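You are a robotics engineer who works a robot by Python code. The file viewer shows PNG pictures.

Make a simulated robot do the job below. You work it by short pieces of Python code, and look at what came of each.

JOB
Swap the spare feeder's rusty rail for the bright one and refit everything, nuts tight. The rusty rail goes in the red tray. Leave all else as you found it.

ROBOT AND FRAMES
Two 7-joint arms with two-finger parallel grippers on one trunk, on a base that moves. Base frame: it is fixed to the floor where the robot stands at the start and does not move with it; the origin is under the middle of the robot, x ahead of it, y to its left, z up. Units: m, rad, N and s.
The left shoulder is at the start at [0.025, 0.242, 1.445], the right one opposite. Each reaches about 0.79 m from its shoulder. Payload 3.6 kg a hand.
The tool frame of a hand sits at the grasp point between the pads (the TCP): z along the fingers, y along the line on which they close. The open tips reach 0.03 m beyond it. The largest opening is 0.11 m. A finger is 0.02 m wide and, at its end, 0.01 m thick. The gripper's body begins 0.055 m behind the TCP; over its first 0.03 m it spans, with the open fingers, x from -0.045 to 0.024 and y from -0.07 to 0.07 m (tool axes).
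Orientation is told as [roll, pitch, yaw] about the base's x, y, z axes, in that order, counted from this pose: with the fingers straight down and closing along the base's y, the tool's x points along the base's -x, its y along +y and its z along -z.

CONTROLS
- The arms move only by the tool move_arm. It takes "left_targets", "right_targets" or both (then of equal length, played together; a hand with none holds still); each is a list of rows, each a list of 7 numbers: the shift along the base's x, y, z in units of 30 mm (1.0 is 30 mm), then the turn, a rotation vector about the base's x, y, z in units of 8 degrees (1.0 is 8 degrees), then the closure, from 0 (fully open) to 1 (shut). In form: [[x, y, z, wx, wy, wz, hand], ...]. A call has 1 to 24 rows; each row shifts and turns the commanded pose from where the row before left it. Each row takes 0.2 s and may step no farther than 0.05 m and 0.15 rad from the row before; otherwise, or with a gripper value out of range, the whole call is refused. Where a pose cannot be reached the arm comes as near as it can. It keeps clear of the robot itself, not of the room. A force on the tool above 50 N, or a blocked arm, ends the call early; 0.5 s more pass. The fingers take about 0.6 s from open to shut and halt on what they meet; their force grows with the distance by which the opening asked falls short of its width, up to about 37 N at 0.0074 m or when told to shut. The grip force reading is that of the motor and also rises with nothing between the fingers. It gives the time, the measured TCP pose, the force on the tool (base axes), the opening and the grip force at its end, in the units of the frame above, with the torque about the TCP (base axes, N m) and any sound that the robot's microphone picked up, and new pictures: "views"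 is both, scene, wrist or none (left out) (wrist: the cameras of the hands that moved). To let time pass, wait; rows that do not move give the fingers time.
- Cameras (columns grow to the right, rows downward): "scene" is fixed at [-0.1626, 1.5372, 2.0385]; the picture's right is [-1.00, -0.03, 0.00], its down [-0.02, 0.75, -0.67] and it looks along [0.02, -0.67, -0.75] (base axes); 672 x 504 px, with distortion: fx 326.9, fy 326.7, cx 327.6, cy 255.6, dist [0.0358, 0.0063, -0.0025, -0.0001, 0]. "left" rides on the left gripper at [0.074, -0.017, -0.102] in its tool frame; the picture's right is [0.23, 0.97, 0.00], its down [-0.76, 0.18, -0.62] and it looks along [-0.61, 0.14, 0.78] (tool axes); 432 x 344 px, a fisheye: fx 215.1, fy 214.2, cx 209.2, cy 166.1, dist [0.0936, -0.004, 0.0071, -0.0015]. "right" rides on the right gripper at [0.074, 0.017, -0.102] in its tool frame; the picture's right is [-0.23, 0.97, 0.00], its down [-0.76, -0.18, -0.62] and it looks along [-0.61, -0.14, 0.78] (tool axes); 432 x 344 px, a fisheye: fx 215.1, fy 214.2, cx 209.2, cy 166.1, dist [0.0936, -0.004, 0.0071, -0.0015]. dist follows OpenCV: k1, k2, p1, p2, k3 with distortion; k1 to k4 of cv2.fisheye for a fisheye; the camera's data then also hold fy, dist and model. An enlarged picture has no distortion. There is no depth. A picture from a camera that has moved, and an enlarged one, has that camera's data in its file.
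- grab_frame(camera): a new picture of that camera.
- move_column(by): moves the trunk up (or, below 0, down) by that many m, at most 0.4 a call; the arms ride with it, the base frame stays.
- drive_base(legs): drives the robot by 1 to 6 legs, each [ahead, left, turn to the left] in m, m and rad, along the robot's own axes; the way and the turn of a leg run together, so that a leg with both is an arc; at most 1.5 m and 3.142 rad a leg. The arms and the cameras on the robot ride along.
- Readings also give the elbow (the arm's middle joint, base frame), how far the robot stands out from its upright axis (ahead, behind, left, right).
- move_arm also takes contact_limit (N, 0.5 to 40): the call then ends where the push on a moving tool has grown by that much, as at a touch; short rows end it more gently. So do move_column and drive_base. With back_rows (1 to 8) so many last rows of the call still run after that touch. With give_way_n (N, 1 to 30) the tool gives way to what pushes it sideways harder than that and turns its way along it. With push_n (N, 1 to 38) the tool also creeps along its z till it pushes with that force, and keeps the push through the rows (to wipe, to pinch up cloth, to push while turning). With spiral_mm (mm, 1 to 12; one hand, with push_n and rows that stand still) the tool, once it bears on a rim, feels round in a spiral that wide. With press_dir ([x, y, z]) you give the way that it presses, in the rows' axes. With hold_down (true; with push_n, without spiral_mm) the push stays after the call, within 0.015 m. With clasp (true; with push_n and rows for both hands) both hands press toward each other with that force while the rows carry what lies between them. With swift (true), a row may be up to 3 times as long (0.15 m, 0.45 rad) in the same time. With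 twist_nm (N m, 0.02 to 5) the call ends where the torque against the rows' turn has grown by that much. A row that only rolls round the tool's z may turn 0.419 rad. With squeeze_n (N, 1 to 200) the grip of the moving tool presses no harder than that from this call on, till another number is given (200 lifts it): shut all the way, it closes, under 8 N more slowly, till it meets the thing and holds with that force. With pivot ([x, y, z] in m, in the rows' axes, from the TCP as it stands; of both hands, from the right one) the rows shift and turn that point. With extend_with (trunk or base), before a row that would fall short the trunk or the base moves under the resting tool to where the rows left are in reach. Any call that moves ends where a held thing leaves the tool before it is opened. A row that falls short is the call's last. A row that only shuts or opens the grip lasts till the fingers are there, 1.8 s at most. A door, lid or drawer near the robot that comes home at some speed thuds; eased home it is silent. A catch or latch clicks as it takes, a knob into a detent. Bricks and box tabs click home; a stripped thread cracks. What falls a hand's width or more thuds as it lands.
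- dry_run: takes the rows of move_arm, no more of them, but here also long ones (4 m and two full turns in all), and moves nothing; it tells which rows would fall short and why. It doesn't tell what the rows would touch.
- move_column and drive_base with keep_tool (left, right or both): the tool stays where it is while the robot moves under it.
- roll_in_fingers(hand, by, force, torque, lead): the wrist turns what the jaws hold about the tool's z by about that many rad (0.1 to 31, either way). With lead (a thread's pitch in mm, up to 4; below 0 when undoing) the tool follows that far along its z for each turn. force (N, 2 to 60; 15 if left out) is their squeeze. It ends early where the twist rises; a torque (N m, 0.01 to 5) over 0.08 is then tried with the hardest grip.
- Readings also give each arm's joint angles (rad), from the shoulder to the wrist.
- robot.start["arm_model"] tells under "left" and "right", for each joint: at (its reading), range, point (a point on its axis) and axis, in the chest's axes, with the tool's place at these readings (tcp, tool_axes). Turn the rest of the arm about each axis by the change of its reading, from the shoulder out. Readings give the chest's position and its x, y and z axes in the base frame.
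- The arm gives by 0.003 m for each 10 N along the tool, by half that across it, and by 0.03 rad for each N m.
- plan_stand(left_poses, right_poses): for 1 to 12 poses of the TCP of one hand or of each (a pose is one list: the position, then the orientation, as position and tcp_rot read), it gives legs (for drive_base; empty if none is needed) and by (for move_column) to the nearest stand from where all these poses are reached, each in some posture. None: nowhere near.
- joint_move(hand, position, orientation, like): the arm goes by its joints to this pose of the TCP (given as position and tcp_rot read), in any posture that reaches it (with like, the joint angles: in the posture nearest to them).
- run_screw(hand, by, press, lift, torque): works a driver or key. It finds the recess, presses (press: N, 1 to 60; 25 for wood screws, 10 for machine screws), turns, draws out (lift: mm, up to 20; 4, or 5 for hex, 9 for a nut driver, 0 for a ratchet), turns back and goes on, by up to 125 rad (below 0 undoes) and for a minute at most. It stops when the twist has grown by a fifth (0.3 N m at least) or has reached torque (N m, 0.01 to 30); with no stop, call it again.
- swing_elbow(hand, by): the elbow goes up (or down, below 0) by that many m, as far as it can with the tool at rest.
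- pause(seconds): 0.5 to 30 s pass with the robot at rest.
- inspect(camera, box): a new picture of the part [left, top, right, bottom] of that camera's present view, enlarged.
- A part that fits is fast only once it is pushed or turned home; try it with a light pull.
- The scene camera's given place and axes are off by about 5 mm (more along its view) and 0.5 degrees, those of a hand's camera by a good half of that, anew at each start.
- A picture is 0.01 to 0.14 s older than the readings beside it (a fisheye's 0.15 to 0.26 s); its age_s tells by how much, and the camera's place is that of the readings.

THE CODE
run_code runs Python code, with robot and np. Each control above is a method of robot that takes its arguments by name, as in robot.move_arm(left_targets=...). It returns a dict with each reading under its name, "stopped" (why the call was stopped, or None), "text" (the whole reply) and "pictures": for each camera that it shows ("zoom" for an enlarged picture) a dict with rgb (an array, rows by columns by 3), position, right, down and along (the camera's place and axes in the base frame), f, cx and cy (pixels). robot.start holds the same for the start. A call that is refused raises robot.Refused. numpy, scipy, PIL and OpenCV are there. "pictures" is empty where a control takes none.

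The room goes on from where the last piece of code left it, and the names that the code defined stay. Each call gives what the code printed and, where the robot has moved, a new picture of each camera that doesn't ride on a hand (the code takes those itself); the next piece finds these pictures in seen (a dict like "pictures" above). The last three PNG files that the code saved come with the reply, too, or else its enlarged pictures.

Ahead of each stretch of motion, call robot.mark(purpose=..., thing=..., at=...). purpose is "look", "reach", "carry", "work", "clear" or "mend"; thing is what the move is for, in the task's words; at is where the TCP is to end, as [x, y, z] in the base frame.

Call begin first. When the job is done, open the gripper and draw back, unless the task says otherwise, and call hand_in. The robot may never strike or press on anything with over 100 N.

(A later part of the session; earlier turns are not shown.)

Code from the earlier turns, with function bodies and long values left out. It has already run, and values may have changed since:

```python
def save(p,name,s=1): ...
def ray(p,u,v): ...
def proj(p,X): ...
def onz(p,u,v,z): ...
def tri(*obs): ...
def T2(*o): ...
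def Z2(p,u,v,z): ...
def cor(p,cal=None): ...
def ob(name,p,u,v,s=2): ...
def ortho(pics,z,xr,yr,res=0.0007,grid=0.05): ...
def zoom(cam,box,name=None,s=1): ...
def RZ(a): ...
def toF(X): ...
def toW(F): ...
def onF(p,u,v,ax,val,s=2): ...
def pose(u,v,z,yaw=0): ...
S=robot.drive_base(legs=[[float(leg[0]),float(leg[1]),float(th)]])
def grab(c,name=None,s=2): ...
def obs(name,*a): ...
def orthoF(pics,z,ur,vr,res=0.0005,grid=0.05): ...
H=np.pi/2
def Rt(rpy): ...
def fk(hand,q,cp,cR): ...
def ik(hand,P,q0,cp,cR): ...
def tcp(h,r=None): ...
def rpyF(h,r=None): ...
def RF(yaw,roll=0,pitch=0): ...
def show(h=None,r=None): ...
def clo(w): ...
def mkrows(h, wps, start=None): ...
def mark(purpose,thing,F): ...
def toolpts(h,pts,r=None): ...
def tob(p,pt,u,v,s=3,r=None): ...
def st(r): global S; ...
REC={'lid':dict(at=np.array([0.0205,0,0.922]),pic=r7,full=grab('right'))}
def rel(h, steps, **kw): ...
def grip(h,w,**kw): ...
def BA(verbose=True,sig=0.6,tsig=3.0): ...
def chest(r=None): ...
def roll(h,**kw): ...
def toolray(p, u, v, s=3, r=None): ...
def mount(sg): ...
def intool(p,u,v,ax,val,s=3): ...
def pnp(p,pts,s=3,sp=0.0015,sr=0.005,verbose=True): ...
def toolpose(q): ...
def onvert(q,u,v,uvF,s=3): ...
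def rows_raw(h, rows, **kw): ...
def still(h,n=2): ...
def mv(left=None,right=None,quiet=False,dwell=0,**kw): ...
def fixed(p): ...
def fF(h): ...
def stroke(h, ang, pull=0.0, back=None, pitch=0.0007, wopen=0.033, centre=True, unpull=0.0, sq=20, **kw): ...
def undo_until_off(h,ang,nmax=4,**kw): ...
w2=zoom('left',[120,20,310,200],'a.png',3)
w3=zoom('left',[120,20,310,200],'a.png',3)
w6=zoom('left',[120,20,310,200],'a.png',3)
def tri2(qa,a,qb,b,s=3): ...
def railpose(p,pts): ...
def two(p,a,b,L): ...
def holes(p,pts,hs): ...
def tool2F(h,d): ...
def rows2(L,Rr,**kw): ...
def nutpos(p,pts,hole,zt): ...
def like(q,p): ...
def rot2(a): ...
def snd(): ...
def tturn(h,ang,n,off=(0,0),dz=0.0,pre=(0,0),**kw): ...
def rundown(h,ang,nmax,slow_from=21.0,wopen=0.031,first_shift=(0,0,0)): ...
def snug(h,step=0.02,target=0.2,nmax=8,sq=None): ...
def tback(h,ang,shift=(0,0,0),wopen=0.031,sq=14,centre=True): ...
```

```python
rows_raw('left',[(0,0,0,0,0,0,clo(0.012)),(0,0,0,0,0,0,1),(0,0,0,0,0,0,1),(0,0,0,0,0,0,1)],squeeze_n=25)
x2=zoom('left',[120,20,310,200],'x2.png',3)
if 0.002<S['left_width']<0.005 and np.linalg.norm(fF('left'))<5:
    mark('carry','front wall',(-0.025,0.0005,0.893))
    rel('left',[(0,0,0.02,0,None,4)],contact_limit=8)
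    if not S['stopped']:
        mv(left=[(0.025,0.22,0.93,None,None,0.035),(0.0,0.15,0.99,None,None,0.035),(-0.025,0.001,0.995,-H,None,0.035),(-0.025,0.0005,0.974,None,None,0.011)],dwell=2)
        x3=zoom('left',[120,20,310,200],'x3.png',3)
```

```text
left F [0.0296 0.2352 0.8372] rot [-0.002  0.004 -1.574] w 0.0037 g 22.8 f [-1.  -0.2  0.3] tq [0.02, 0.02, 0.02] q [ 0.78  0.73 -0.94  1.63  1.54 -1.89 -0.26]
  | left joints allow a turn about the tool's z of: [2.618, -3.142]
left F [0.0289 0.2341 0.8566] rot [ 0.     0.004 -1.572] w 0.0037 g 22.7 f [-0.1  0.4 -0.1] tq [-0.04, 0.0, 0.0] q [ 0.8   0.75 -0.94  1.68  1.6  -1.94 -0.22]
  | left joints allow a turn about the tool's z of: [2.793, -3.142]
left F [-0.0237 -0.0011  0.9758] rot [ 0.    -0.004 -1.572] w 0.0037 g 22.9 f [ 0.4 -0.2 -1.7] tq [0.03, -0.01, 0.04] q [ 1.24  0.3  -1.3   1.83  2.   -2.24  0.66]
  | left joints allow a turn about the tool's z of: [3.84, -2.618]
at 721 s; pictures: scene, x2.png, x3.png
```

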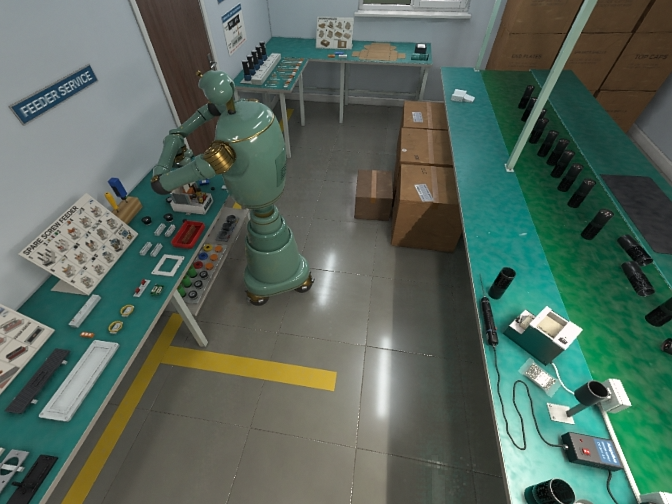

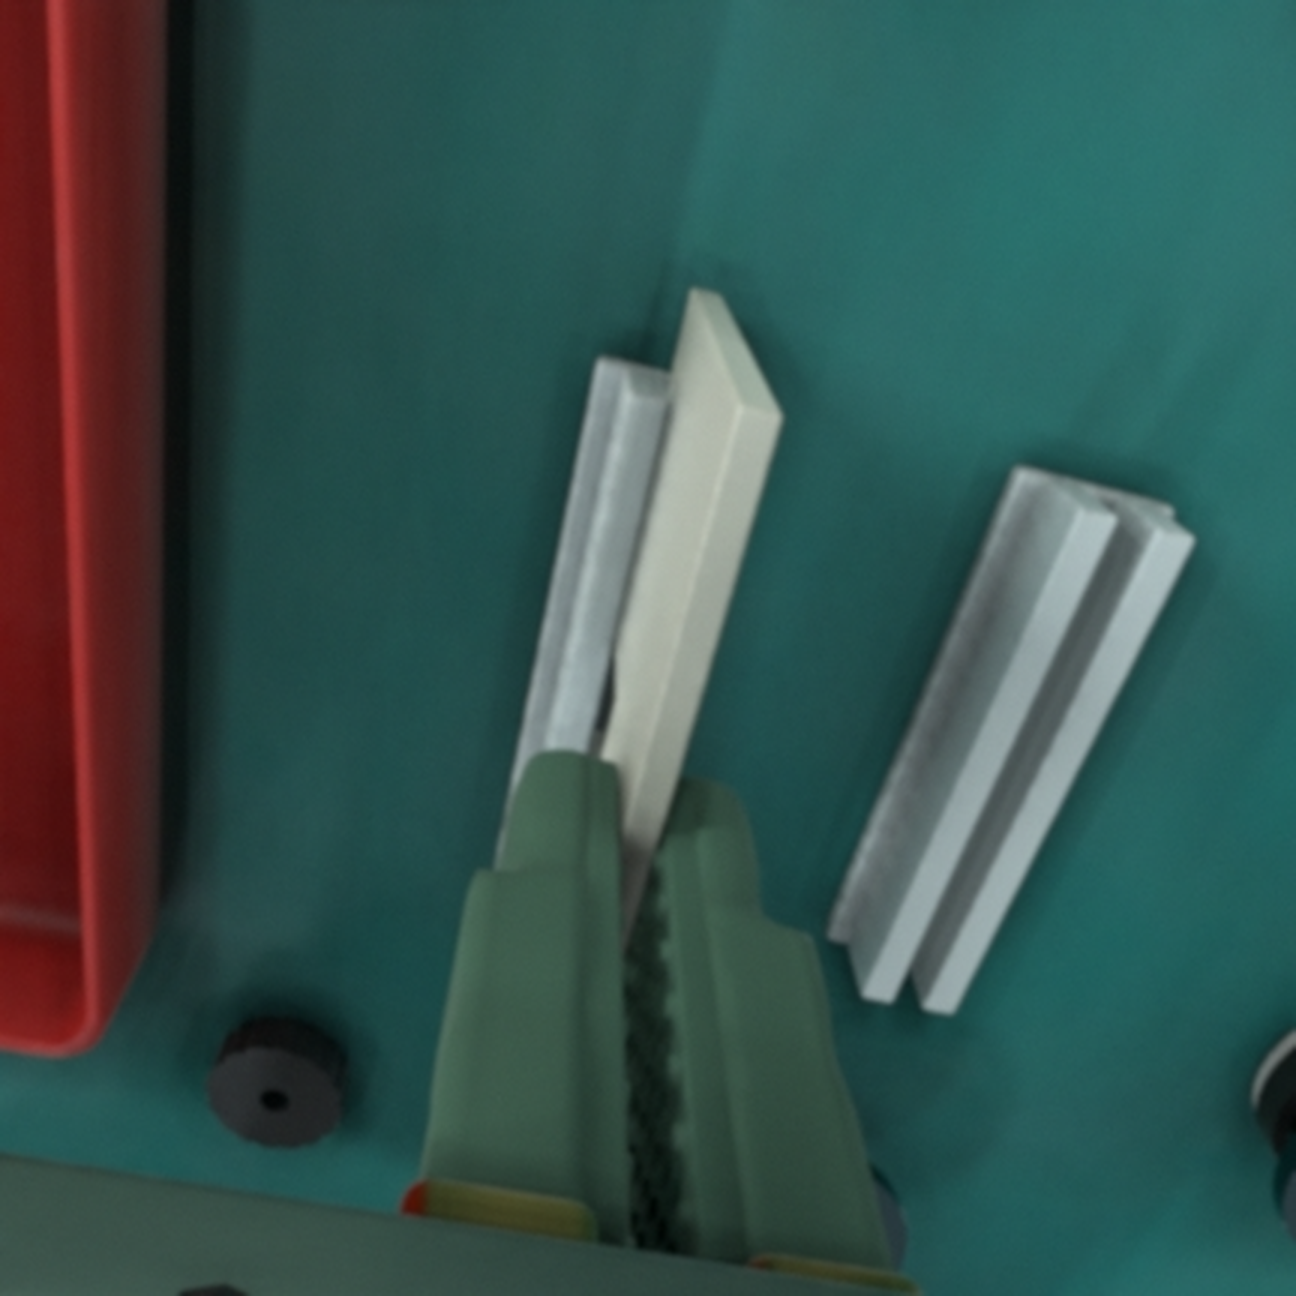

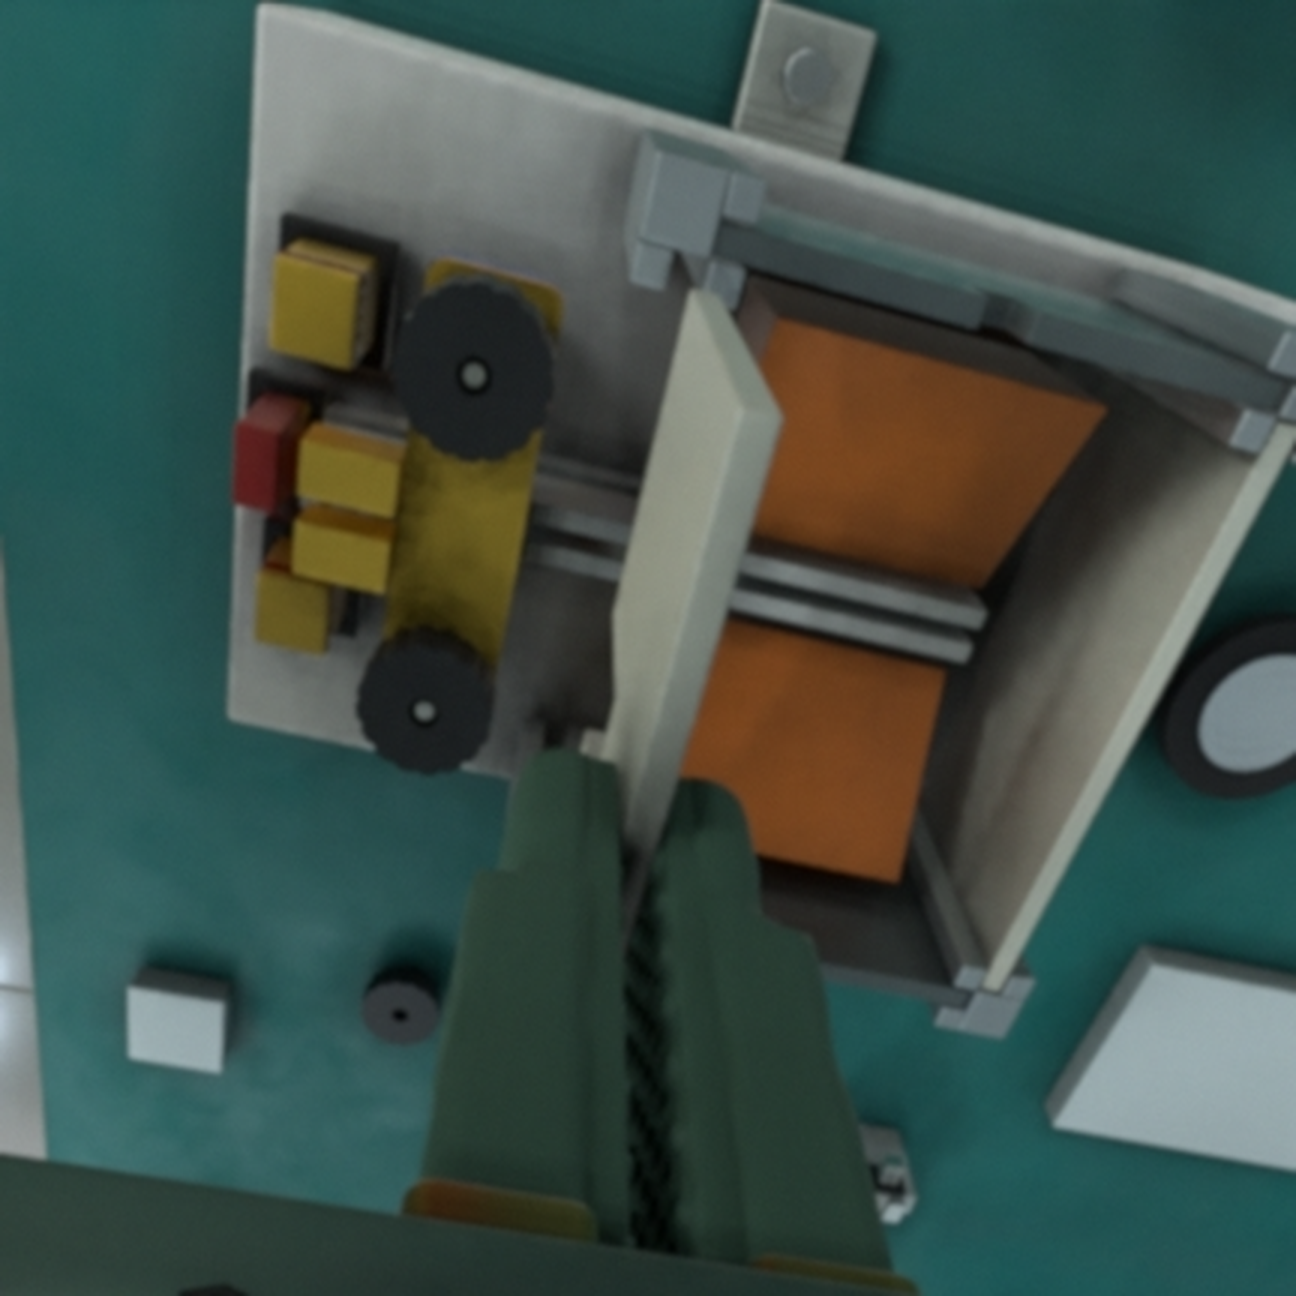

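```python
x4=zoom('left',[200,25,250,90],'x4.png',3)
q=pnp(x3,[('bt2',257,6),('bt',228,717),('tabL',808,76),('pFLo',661,160),('pFLi',632,280),('sL',474,373),('sR',424,711),('redFR',235,503)]); t,e=toolpose(q); print(t,e)
qw=pnp(w3,[('bt2',272,20),('bt',240,715),('tabL',809,87),('pFLo',665,172),('pFLi',636,292),('sL',482,381),('sR',432,709),('redFR',247,505)]); tw,ew=toolpose(qw); print(tw,ew)
for nm,qq,tt,pts in (('now',q,t,((693,288),(719,294),(742,405),(781,414))),('w3',qw,tw,((691,290),(716,296),(740,413),(779,420)))):
    print(nm,'bottom',[np.round(onF(qq,*p,2,tt[2]-0.0835,3),4) for p in pts[:2]],'top',[np.round(onF(qq,*p,2,tt[2]-0.0135,3),4) for p in pts[2:]])
```

```text
pnp res [1.3 0.6 1.  1.7 1.5 1.1 0.4 0.7] d [-2.1 -2.4 -0.8  0.5  0.6 -0.2]
[-0.0241 -0.0004  0.9755] [ 0.0011 -0.005  -1.5727]
pnp res [0.9 0.3 0.5 1.2 0.9 0.5 0.3 0.5] d [-2.4  0.9 -1.7  0.3 -0.6 -0.9]
[-0.0247  0.0012  0.9802] [-0.0037 -0.0053 -1.5729]
now bottom [array([-0.0256,  0.0501,  0.892 ]), array([-0.0222,  0.0502,  0.892 ])] top [array([-0.0259,  0.0508,  0.962 ]), array([-0.0225,  0.0509,  0.962 ])]
w3 bottom [array([-0.0268,  0.0514,  0.8967]), array([-0.0235,  0.0515,  0.8967])] top [array([-0.0265,  0.0517,  0.9667]), array([-0.0232,  0.052 ,  0.9667])]
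at 721 s; pictures: x4.png
```

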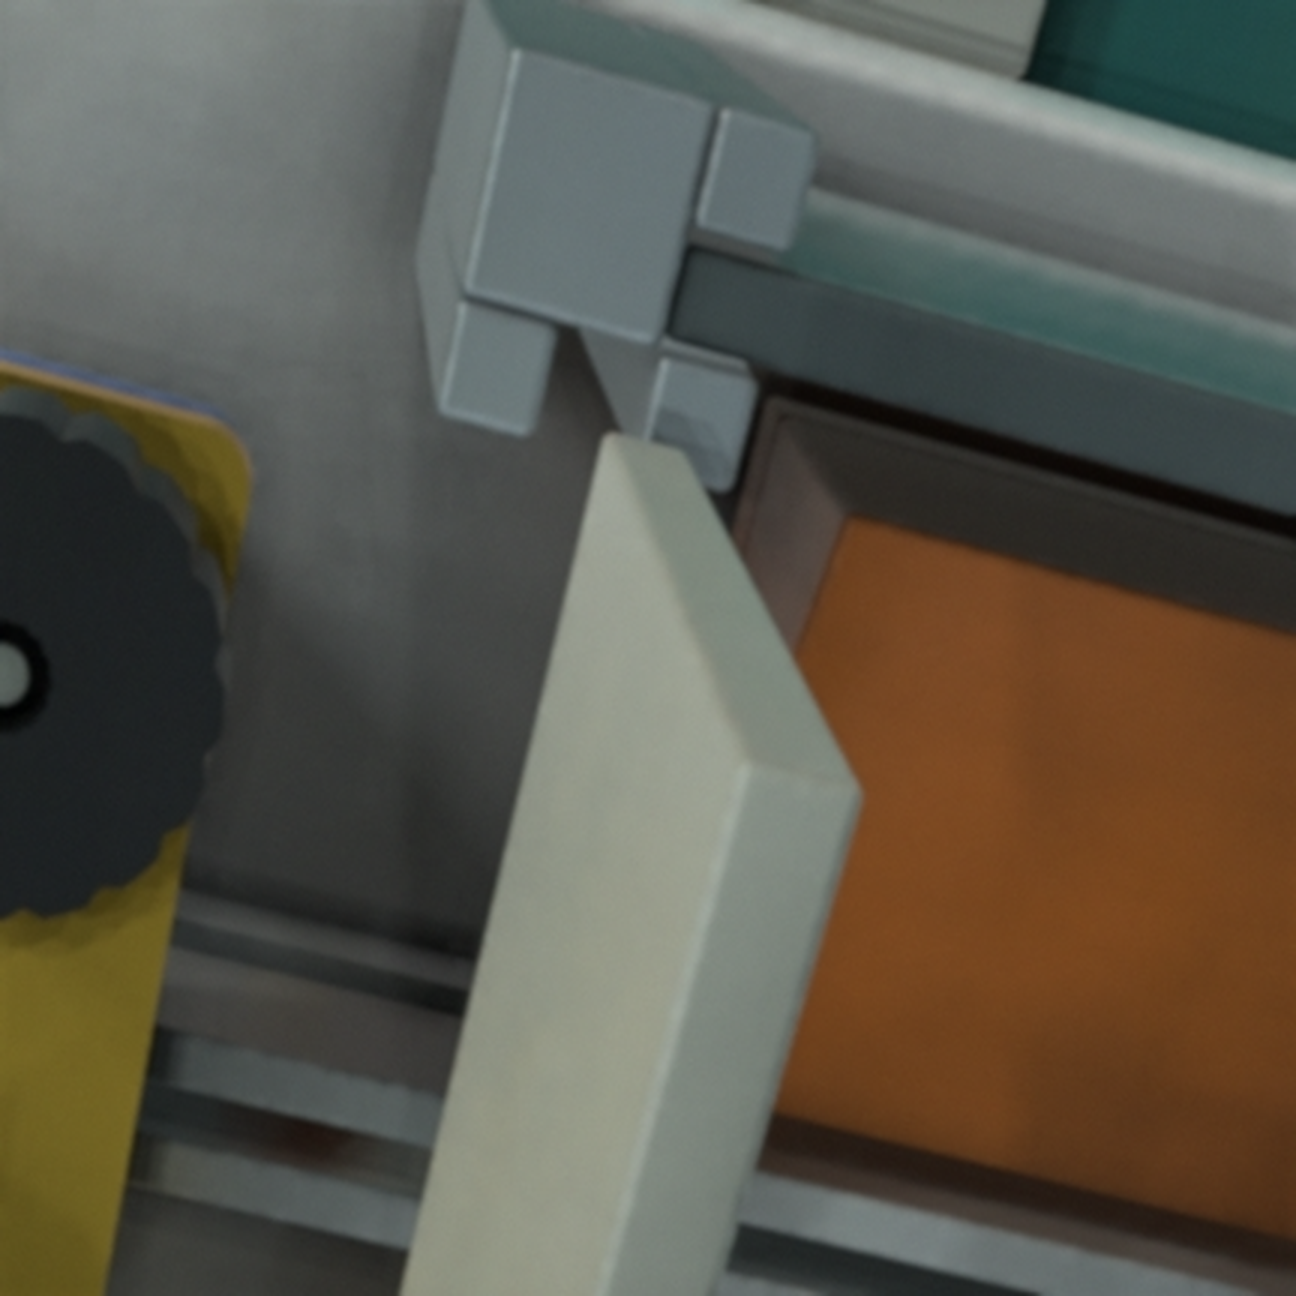

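```python
q4=like(q,x4)
print('groove',[np.round(onF(q4,*p,2,0.880,3)[:2],4) for p in ((558,322),(530,436),(662,355),(650,344),(466,294))])
print('wall',[np.round(onF(q4,*p,2,t[2]-0.0835,3)[:2],4) for p in ((606,432),(682,449))])
print('wall line',[np.round(onF(q,*p,2,t[2]-0.0135,3)[:2],4) for p in ((781,414),(722,640),(660,848))],[np.round(onF(qw,*p,2,tw[2]-0.0135,3)[:2],4) for p in ((779,420),(721,640),(660,848))])
```

```text
groove [array([-0.0282,  0.0524]), array([-0.0283,  0.0476]), array([-0.023 ,  0.0523]), array([-0.0237,  0.0526]), array([-0.0327,  0.0525])]
wall [array([-0.0258,  0.05  ]), array([-0.0223,  0.0501])]
wall line [array([-0.0225,  0.0509]), array([-0.0219,  0.0316]), array([-0.0219,  0.0092])] [array([-0.0232,  0.052 ]), array([-0.0226,  0.0331]), array([-0.0226,  0.0107])]
at 721 s; pictures: none, as the robot has not moved
```

```python
rows_raw('left',[(-0.0008,0.0007,-0.004,0,0,-0.0005,1)]*2+still('left',2),contact_limit=3)
x5=zoom('left',[200,25,250,90],'x5.png',3)
```

```text
left F [-0.0244  0.0021  0.9674] rot [ 0.    -0.002 -1.572] w 0.0037 g 22.5 f [-0.4 -0.3 -0.8] tq [-0.02, 0.01, 0.0] q [ 1.22  0.31 -1.3   1.83  1.97 -2.23  0.65]
  | left joints allow a turn about the tool's z of: [3.84, -2.618]
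at 722 s; pictures: scene, x5.png
```

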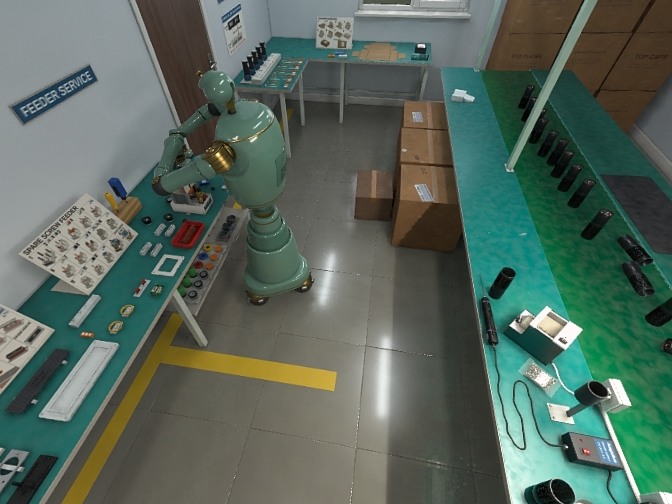

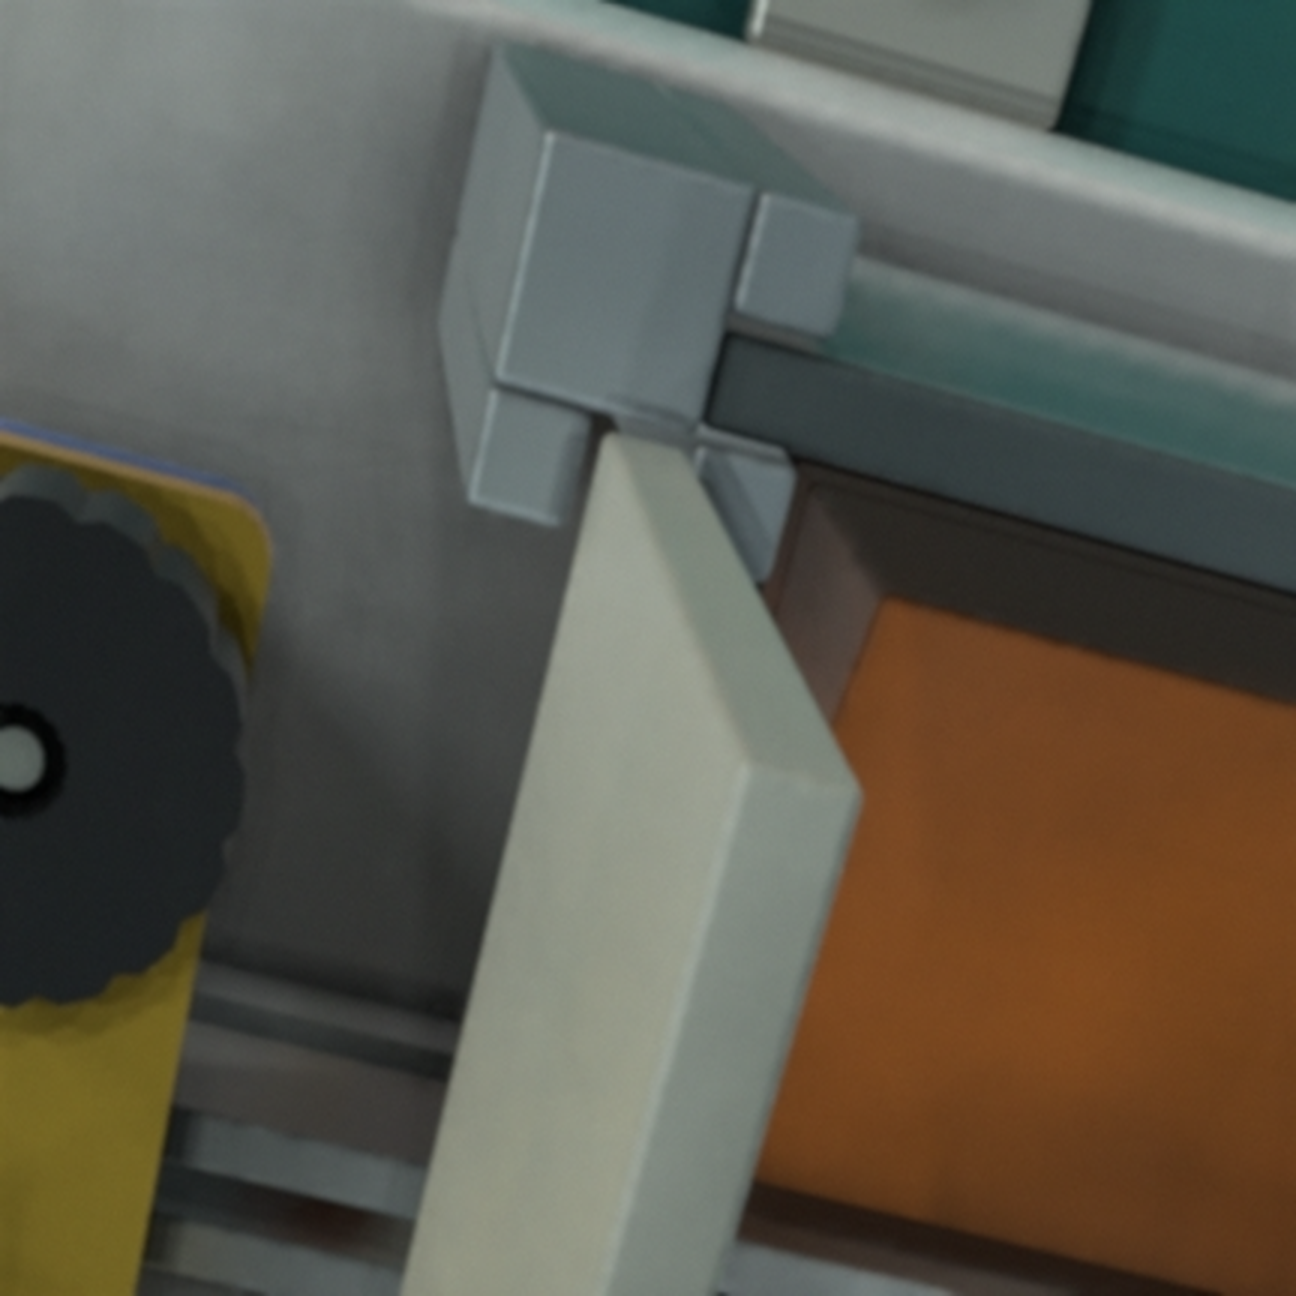

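```python
rows_raw('left',[(0,-0.0002,-0.002,0,0,0,1)]+[(0,0,-0.002,0,0,0,1)]*3+[(0,0,-0.005,0,0,0,1)]*12+[(0,0,-0.002,0,0,0,1)]*6,contact_limit=4)
x6=zoom('left',[120,20,310,200],'x6.png',3)
```

```text
left F [-0.0254  0.0017  0.8935] rot [ 0.002 -0.002 -1.572] w 0.0037 g 23.0 f [-0.2 -0.9 -0.9] tq [0.01, 0.05, -0.02] q [ 1.03  0.29 -1.28  1.73  1.7  -2.14  0.48]
STOPPED stopped in row 20 (left hand): the force on the tool changed by as much as was asked; the commanded pose now lies on the row's line, as far along as the tool got
  | left joints allow a turn about the tool's z of: [3.491, -2.618]
  | stopped in row 20 (left hand): the force on the tool changed by as much as was asked; the commanded pose now lies on the row's line, as far along as the tool got
at 727 s; pictures: scene, x6.png
```

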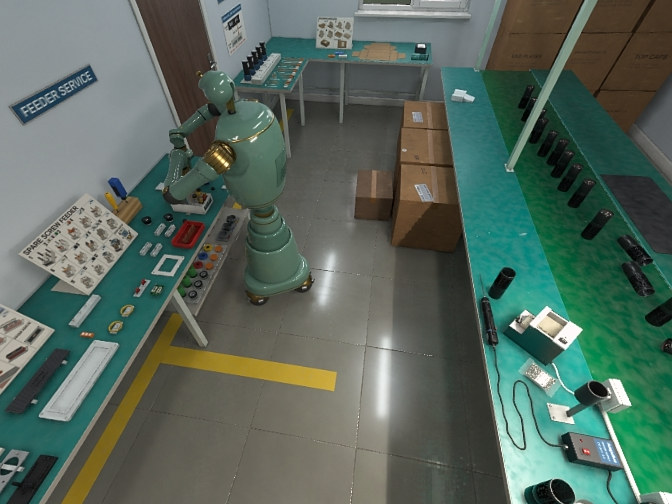

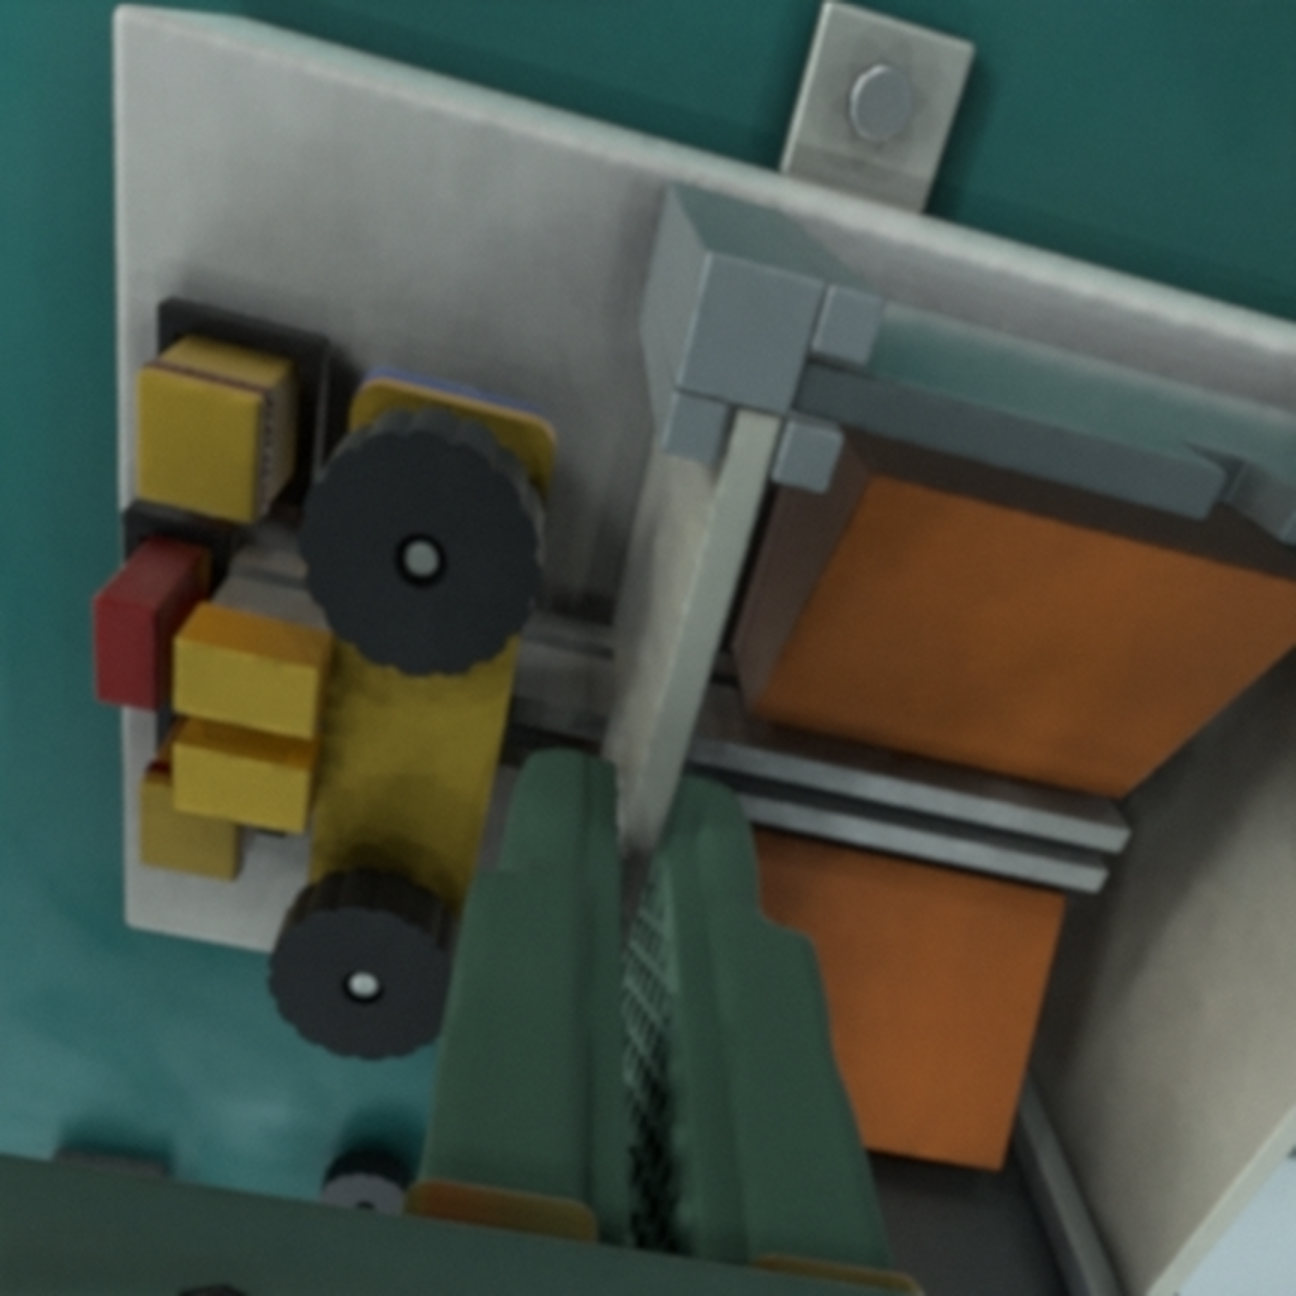

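```python
mark('clear','front wall',(-0.1236,0.4693,0.82))
grip('left',0.022)
mark('reach','brush',(0.1148,-0.24,0.815))
mv(left=[(None,None,0.94,None,None,0.025),(-0.06,0.2,0.94,None,0.031,0.045),(-0.1236,0.4693,0.86,-H,None,0.045),(-0.1236,0.4693,0.805,None,None,0.025)],
   right=[(0.1148,-0.240,0.83,-H,0.026,0.015),(0.1148,-0.240,0.8145,None,None,0.006)],dwell=2)
y0=zoom('right',[110,20,300,200],'y0.png',3)
save(REC['brush']['parkopen'],'bpo.png',3); save(REC['brush']['pic'],'bp.png',3)
```

```text
left F [-0.0259  0.0015  0.893 ] rot [ 0.    -0.002 -1.572] w 0.0215 g 0.2 f [-0.3  0.6 -0.3] tq [0.0, 0.0, -0.03] q [ 1.03  0.29 -1.28  1.74  1.7  -2.14  0.48]
  | left joints allow a turn about the tool's z of: [3.491, -2.618]
left F [-0.1226  0.4677  0.805 ] rot [ 0.    -0.006 -1.573] w 0.0309 g 0.0 f [-0.2 -0.5 -0.7] tq [0.0, 0.0, 0.01] q [ 0.4   1.45 -1.01  1.74  1.57 -1.05 -0.94]
right F [ 0.1133 -0.2403  0.8162] rot [ 0.    -0.004 -1.569] w 0.0261 g 0.2 f [0.9 0.2 0.3] tq [-0.03, -0.02, 0.01] q [ 1.38  0.46 -1.86  1.12 -2.    1.28 -1.21]
  | left joints allow a turn about the tool's z of: [2.094, -3.84]
  | right joints allow a turn about the tool's z of: [4.538, -1.745]
at 731 s; pictures: scene, y0.png, bpo.png, bp.png
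```

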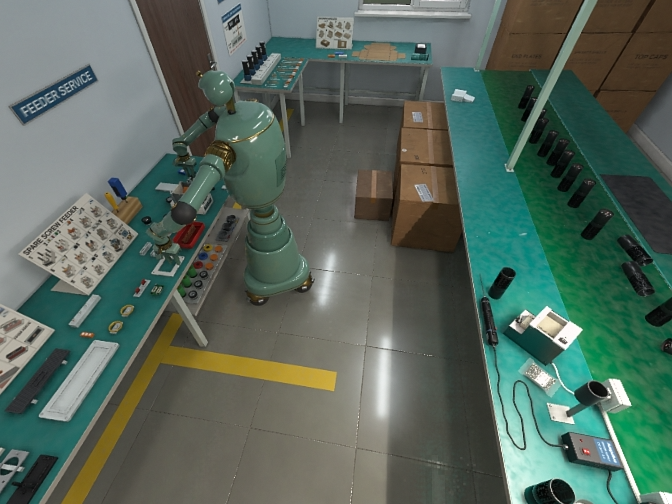

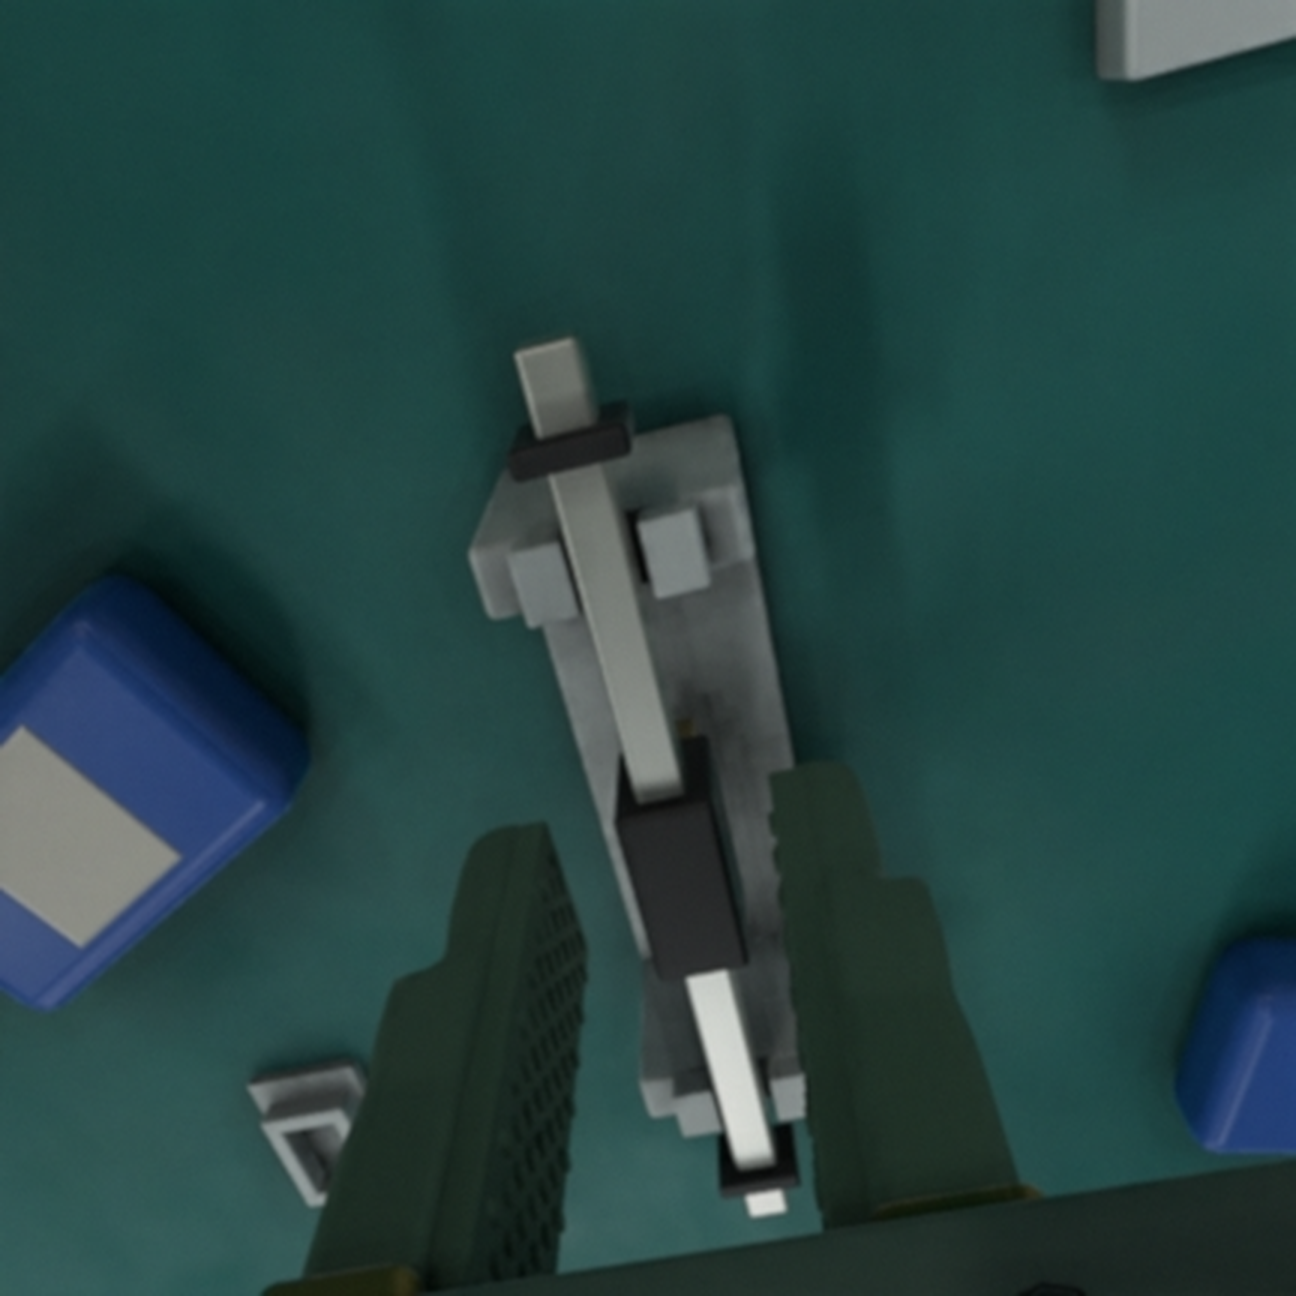

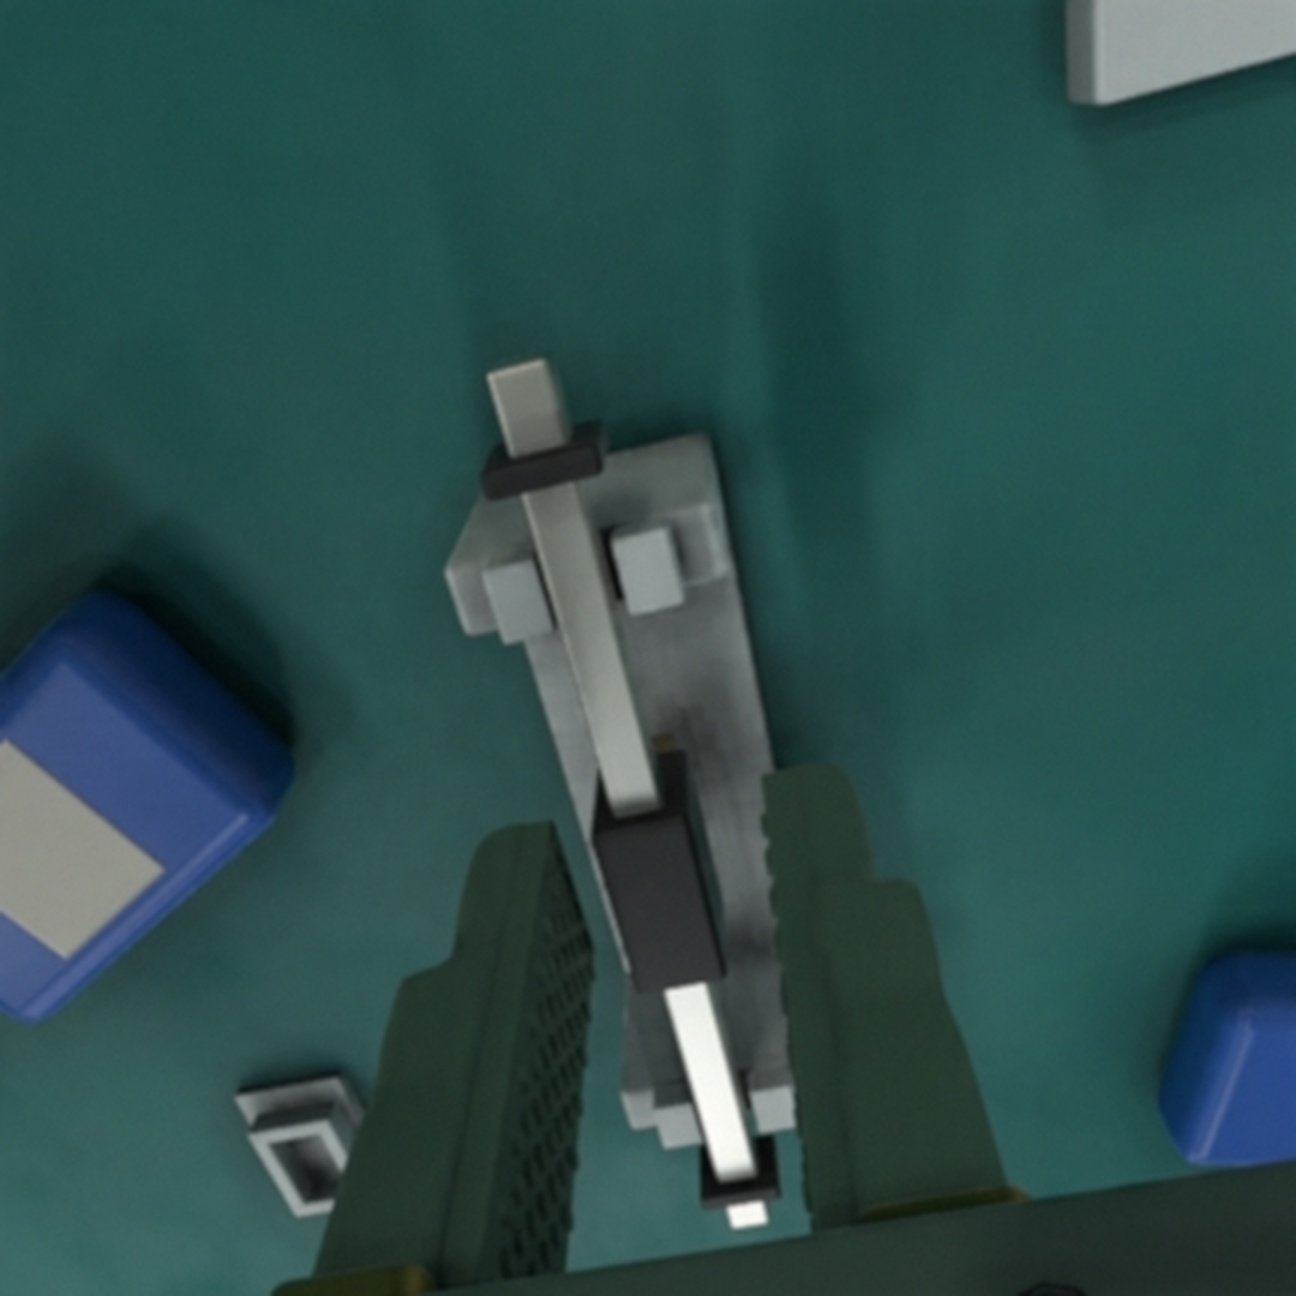

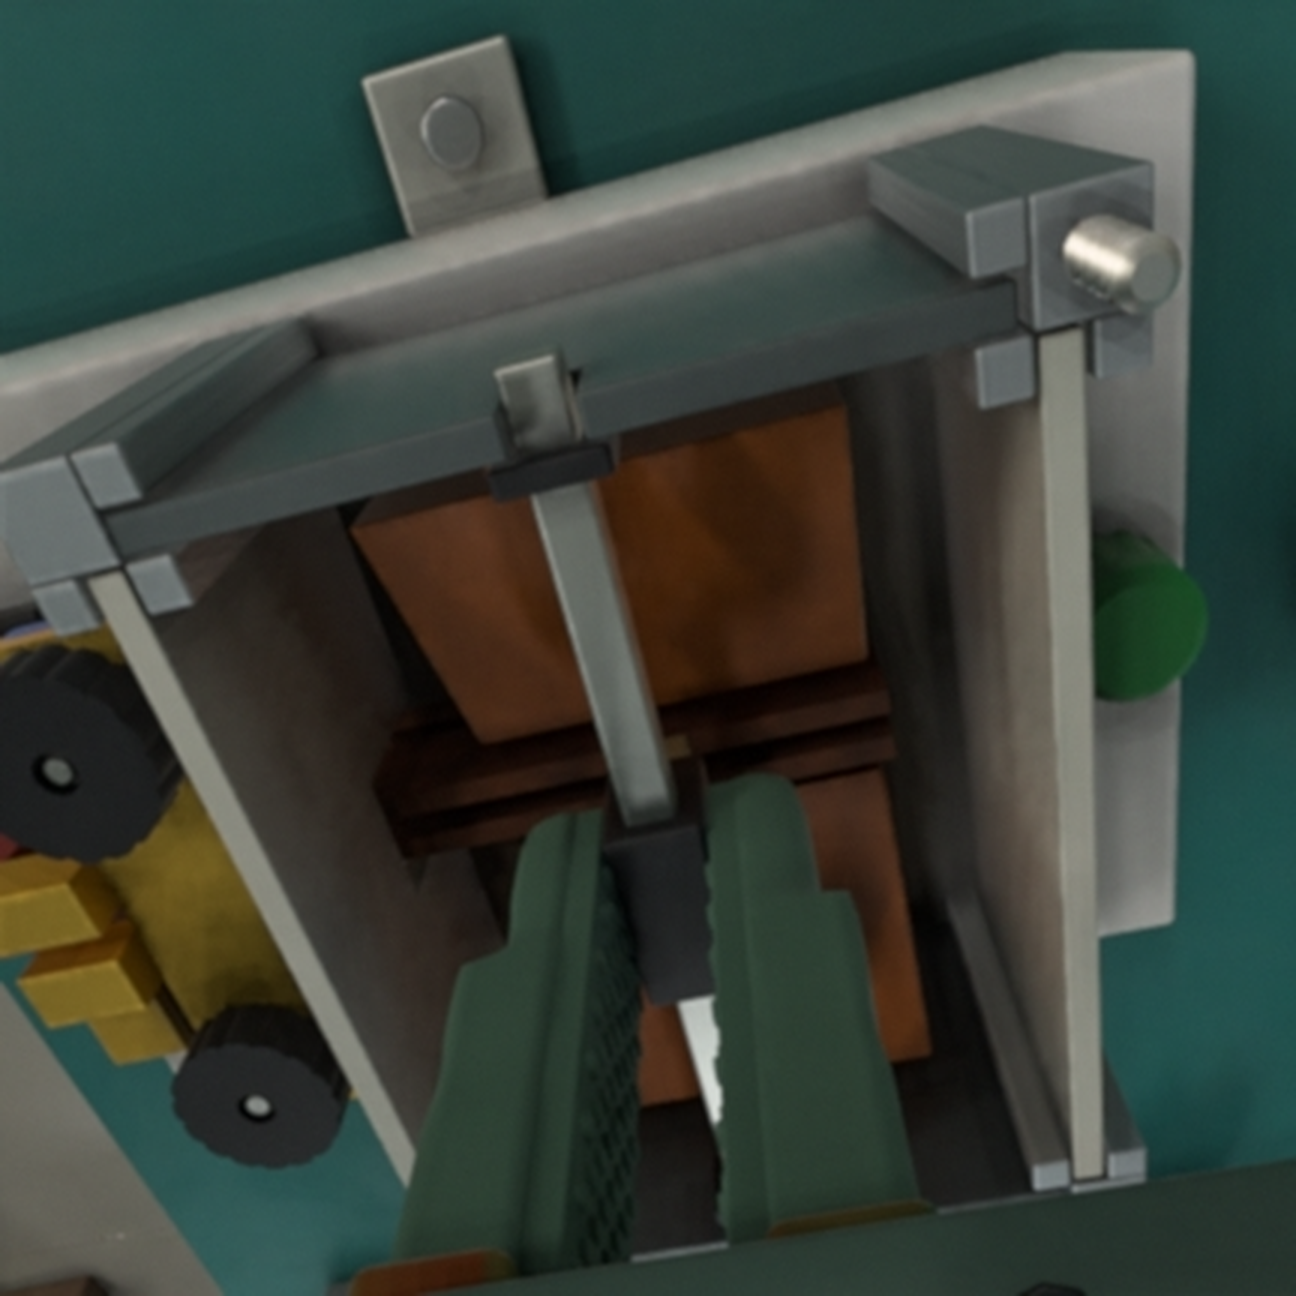

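```python
bp=REC['brush']['pic']
A=[intool(bp,*p,2,0.019) for p in ((606,847),(651,1005))]+[intool(bp,*p,2,0.0215) for p in ((497,372),(556,354))]
print(np.round(A,4))
for dz in (0.001,0.002,0.003):
    B=[intool(y0,*p,2,0.019+dz) for p in ((617,822),(658,981))]+[intool(y0,*p,2,0.0215+dz) for p in ((515,353),(574,338))]
    print(dz,np.round(np.array(B)-np.array(A),4).tolist(), np.round(intool(y0,768,1214,2,0.0215+dz),4))
z0=zoom('left',[150,0,380,200],'z0.png',3); save(REC['frame']['pic'],'fp.png',3)
print({k:(v if not isinstance(v,dict) else 'pic') for k,v in REC['frame'].items()})
```

```text
[[ 0.0107 -0.005   0.019 ]
 [-0.0122 -0.0054  0.019 ]
 [ 0.0589 -0.0024  0.0215]
 [ 0.0591  0.0033  0.0215]]
0.001 [[0.0023, 0.0019, 0.001], [0.0027, 0.0015, 0.001], [0.001, 0.0019, 0.001], [0.0007, 0.0018, 0.001]] [-0.056   0.0016  0.0225]
0.002 [[0.0018, 0.0017, 0.002], [0.002, 0.0014, 0.002], [0.0008, 0.0018, 0.002], [0.0006, 0.0017, 0.002]] [-0.0571  0.0015  0.0235]
0.003 [[0.0013, 0.0015, 0.003], [0.0013, 0.0012, 0.003], [0.0007, 0.0016, 0.003], [0.0005, 0.0016, 0.003]] [-0.0581  0.0014  0.0245]
{'pic': 'pic', 'full': 'pic', 'S': 'pic', 'park': array([-0.1236,  0.4693,  0.7804]), 'parkpic': 'pic', 'parkopen': 'pic'}
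at 731 s; pictures: z0.png, fp.png
```

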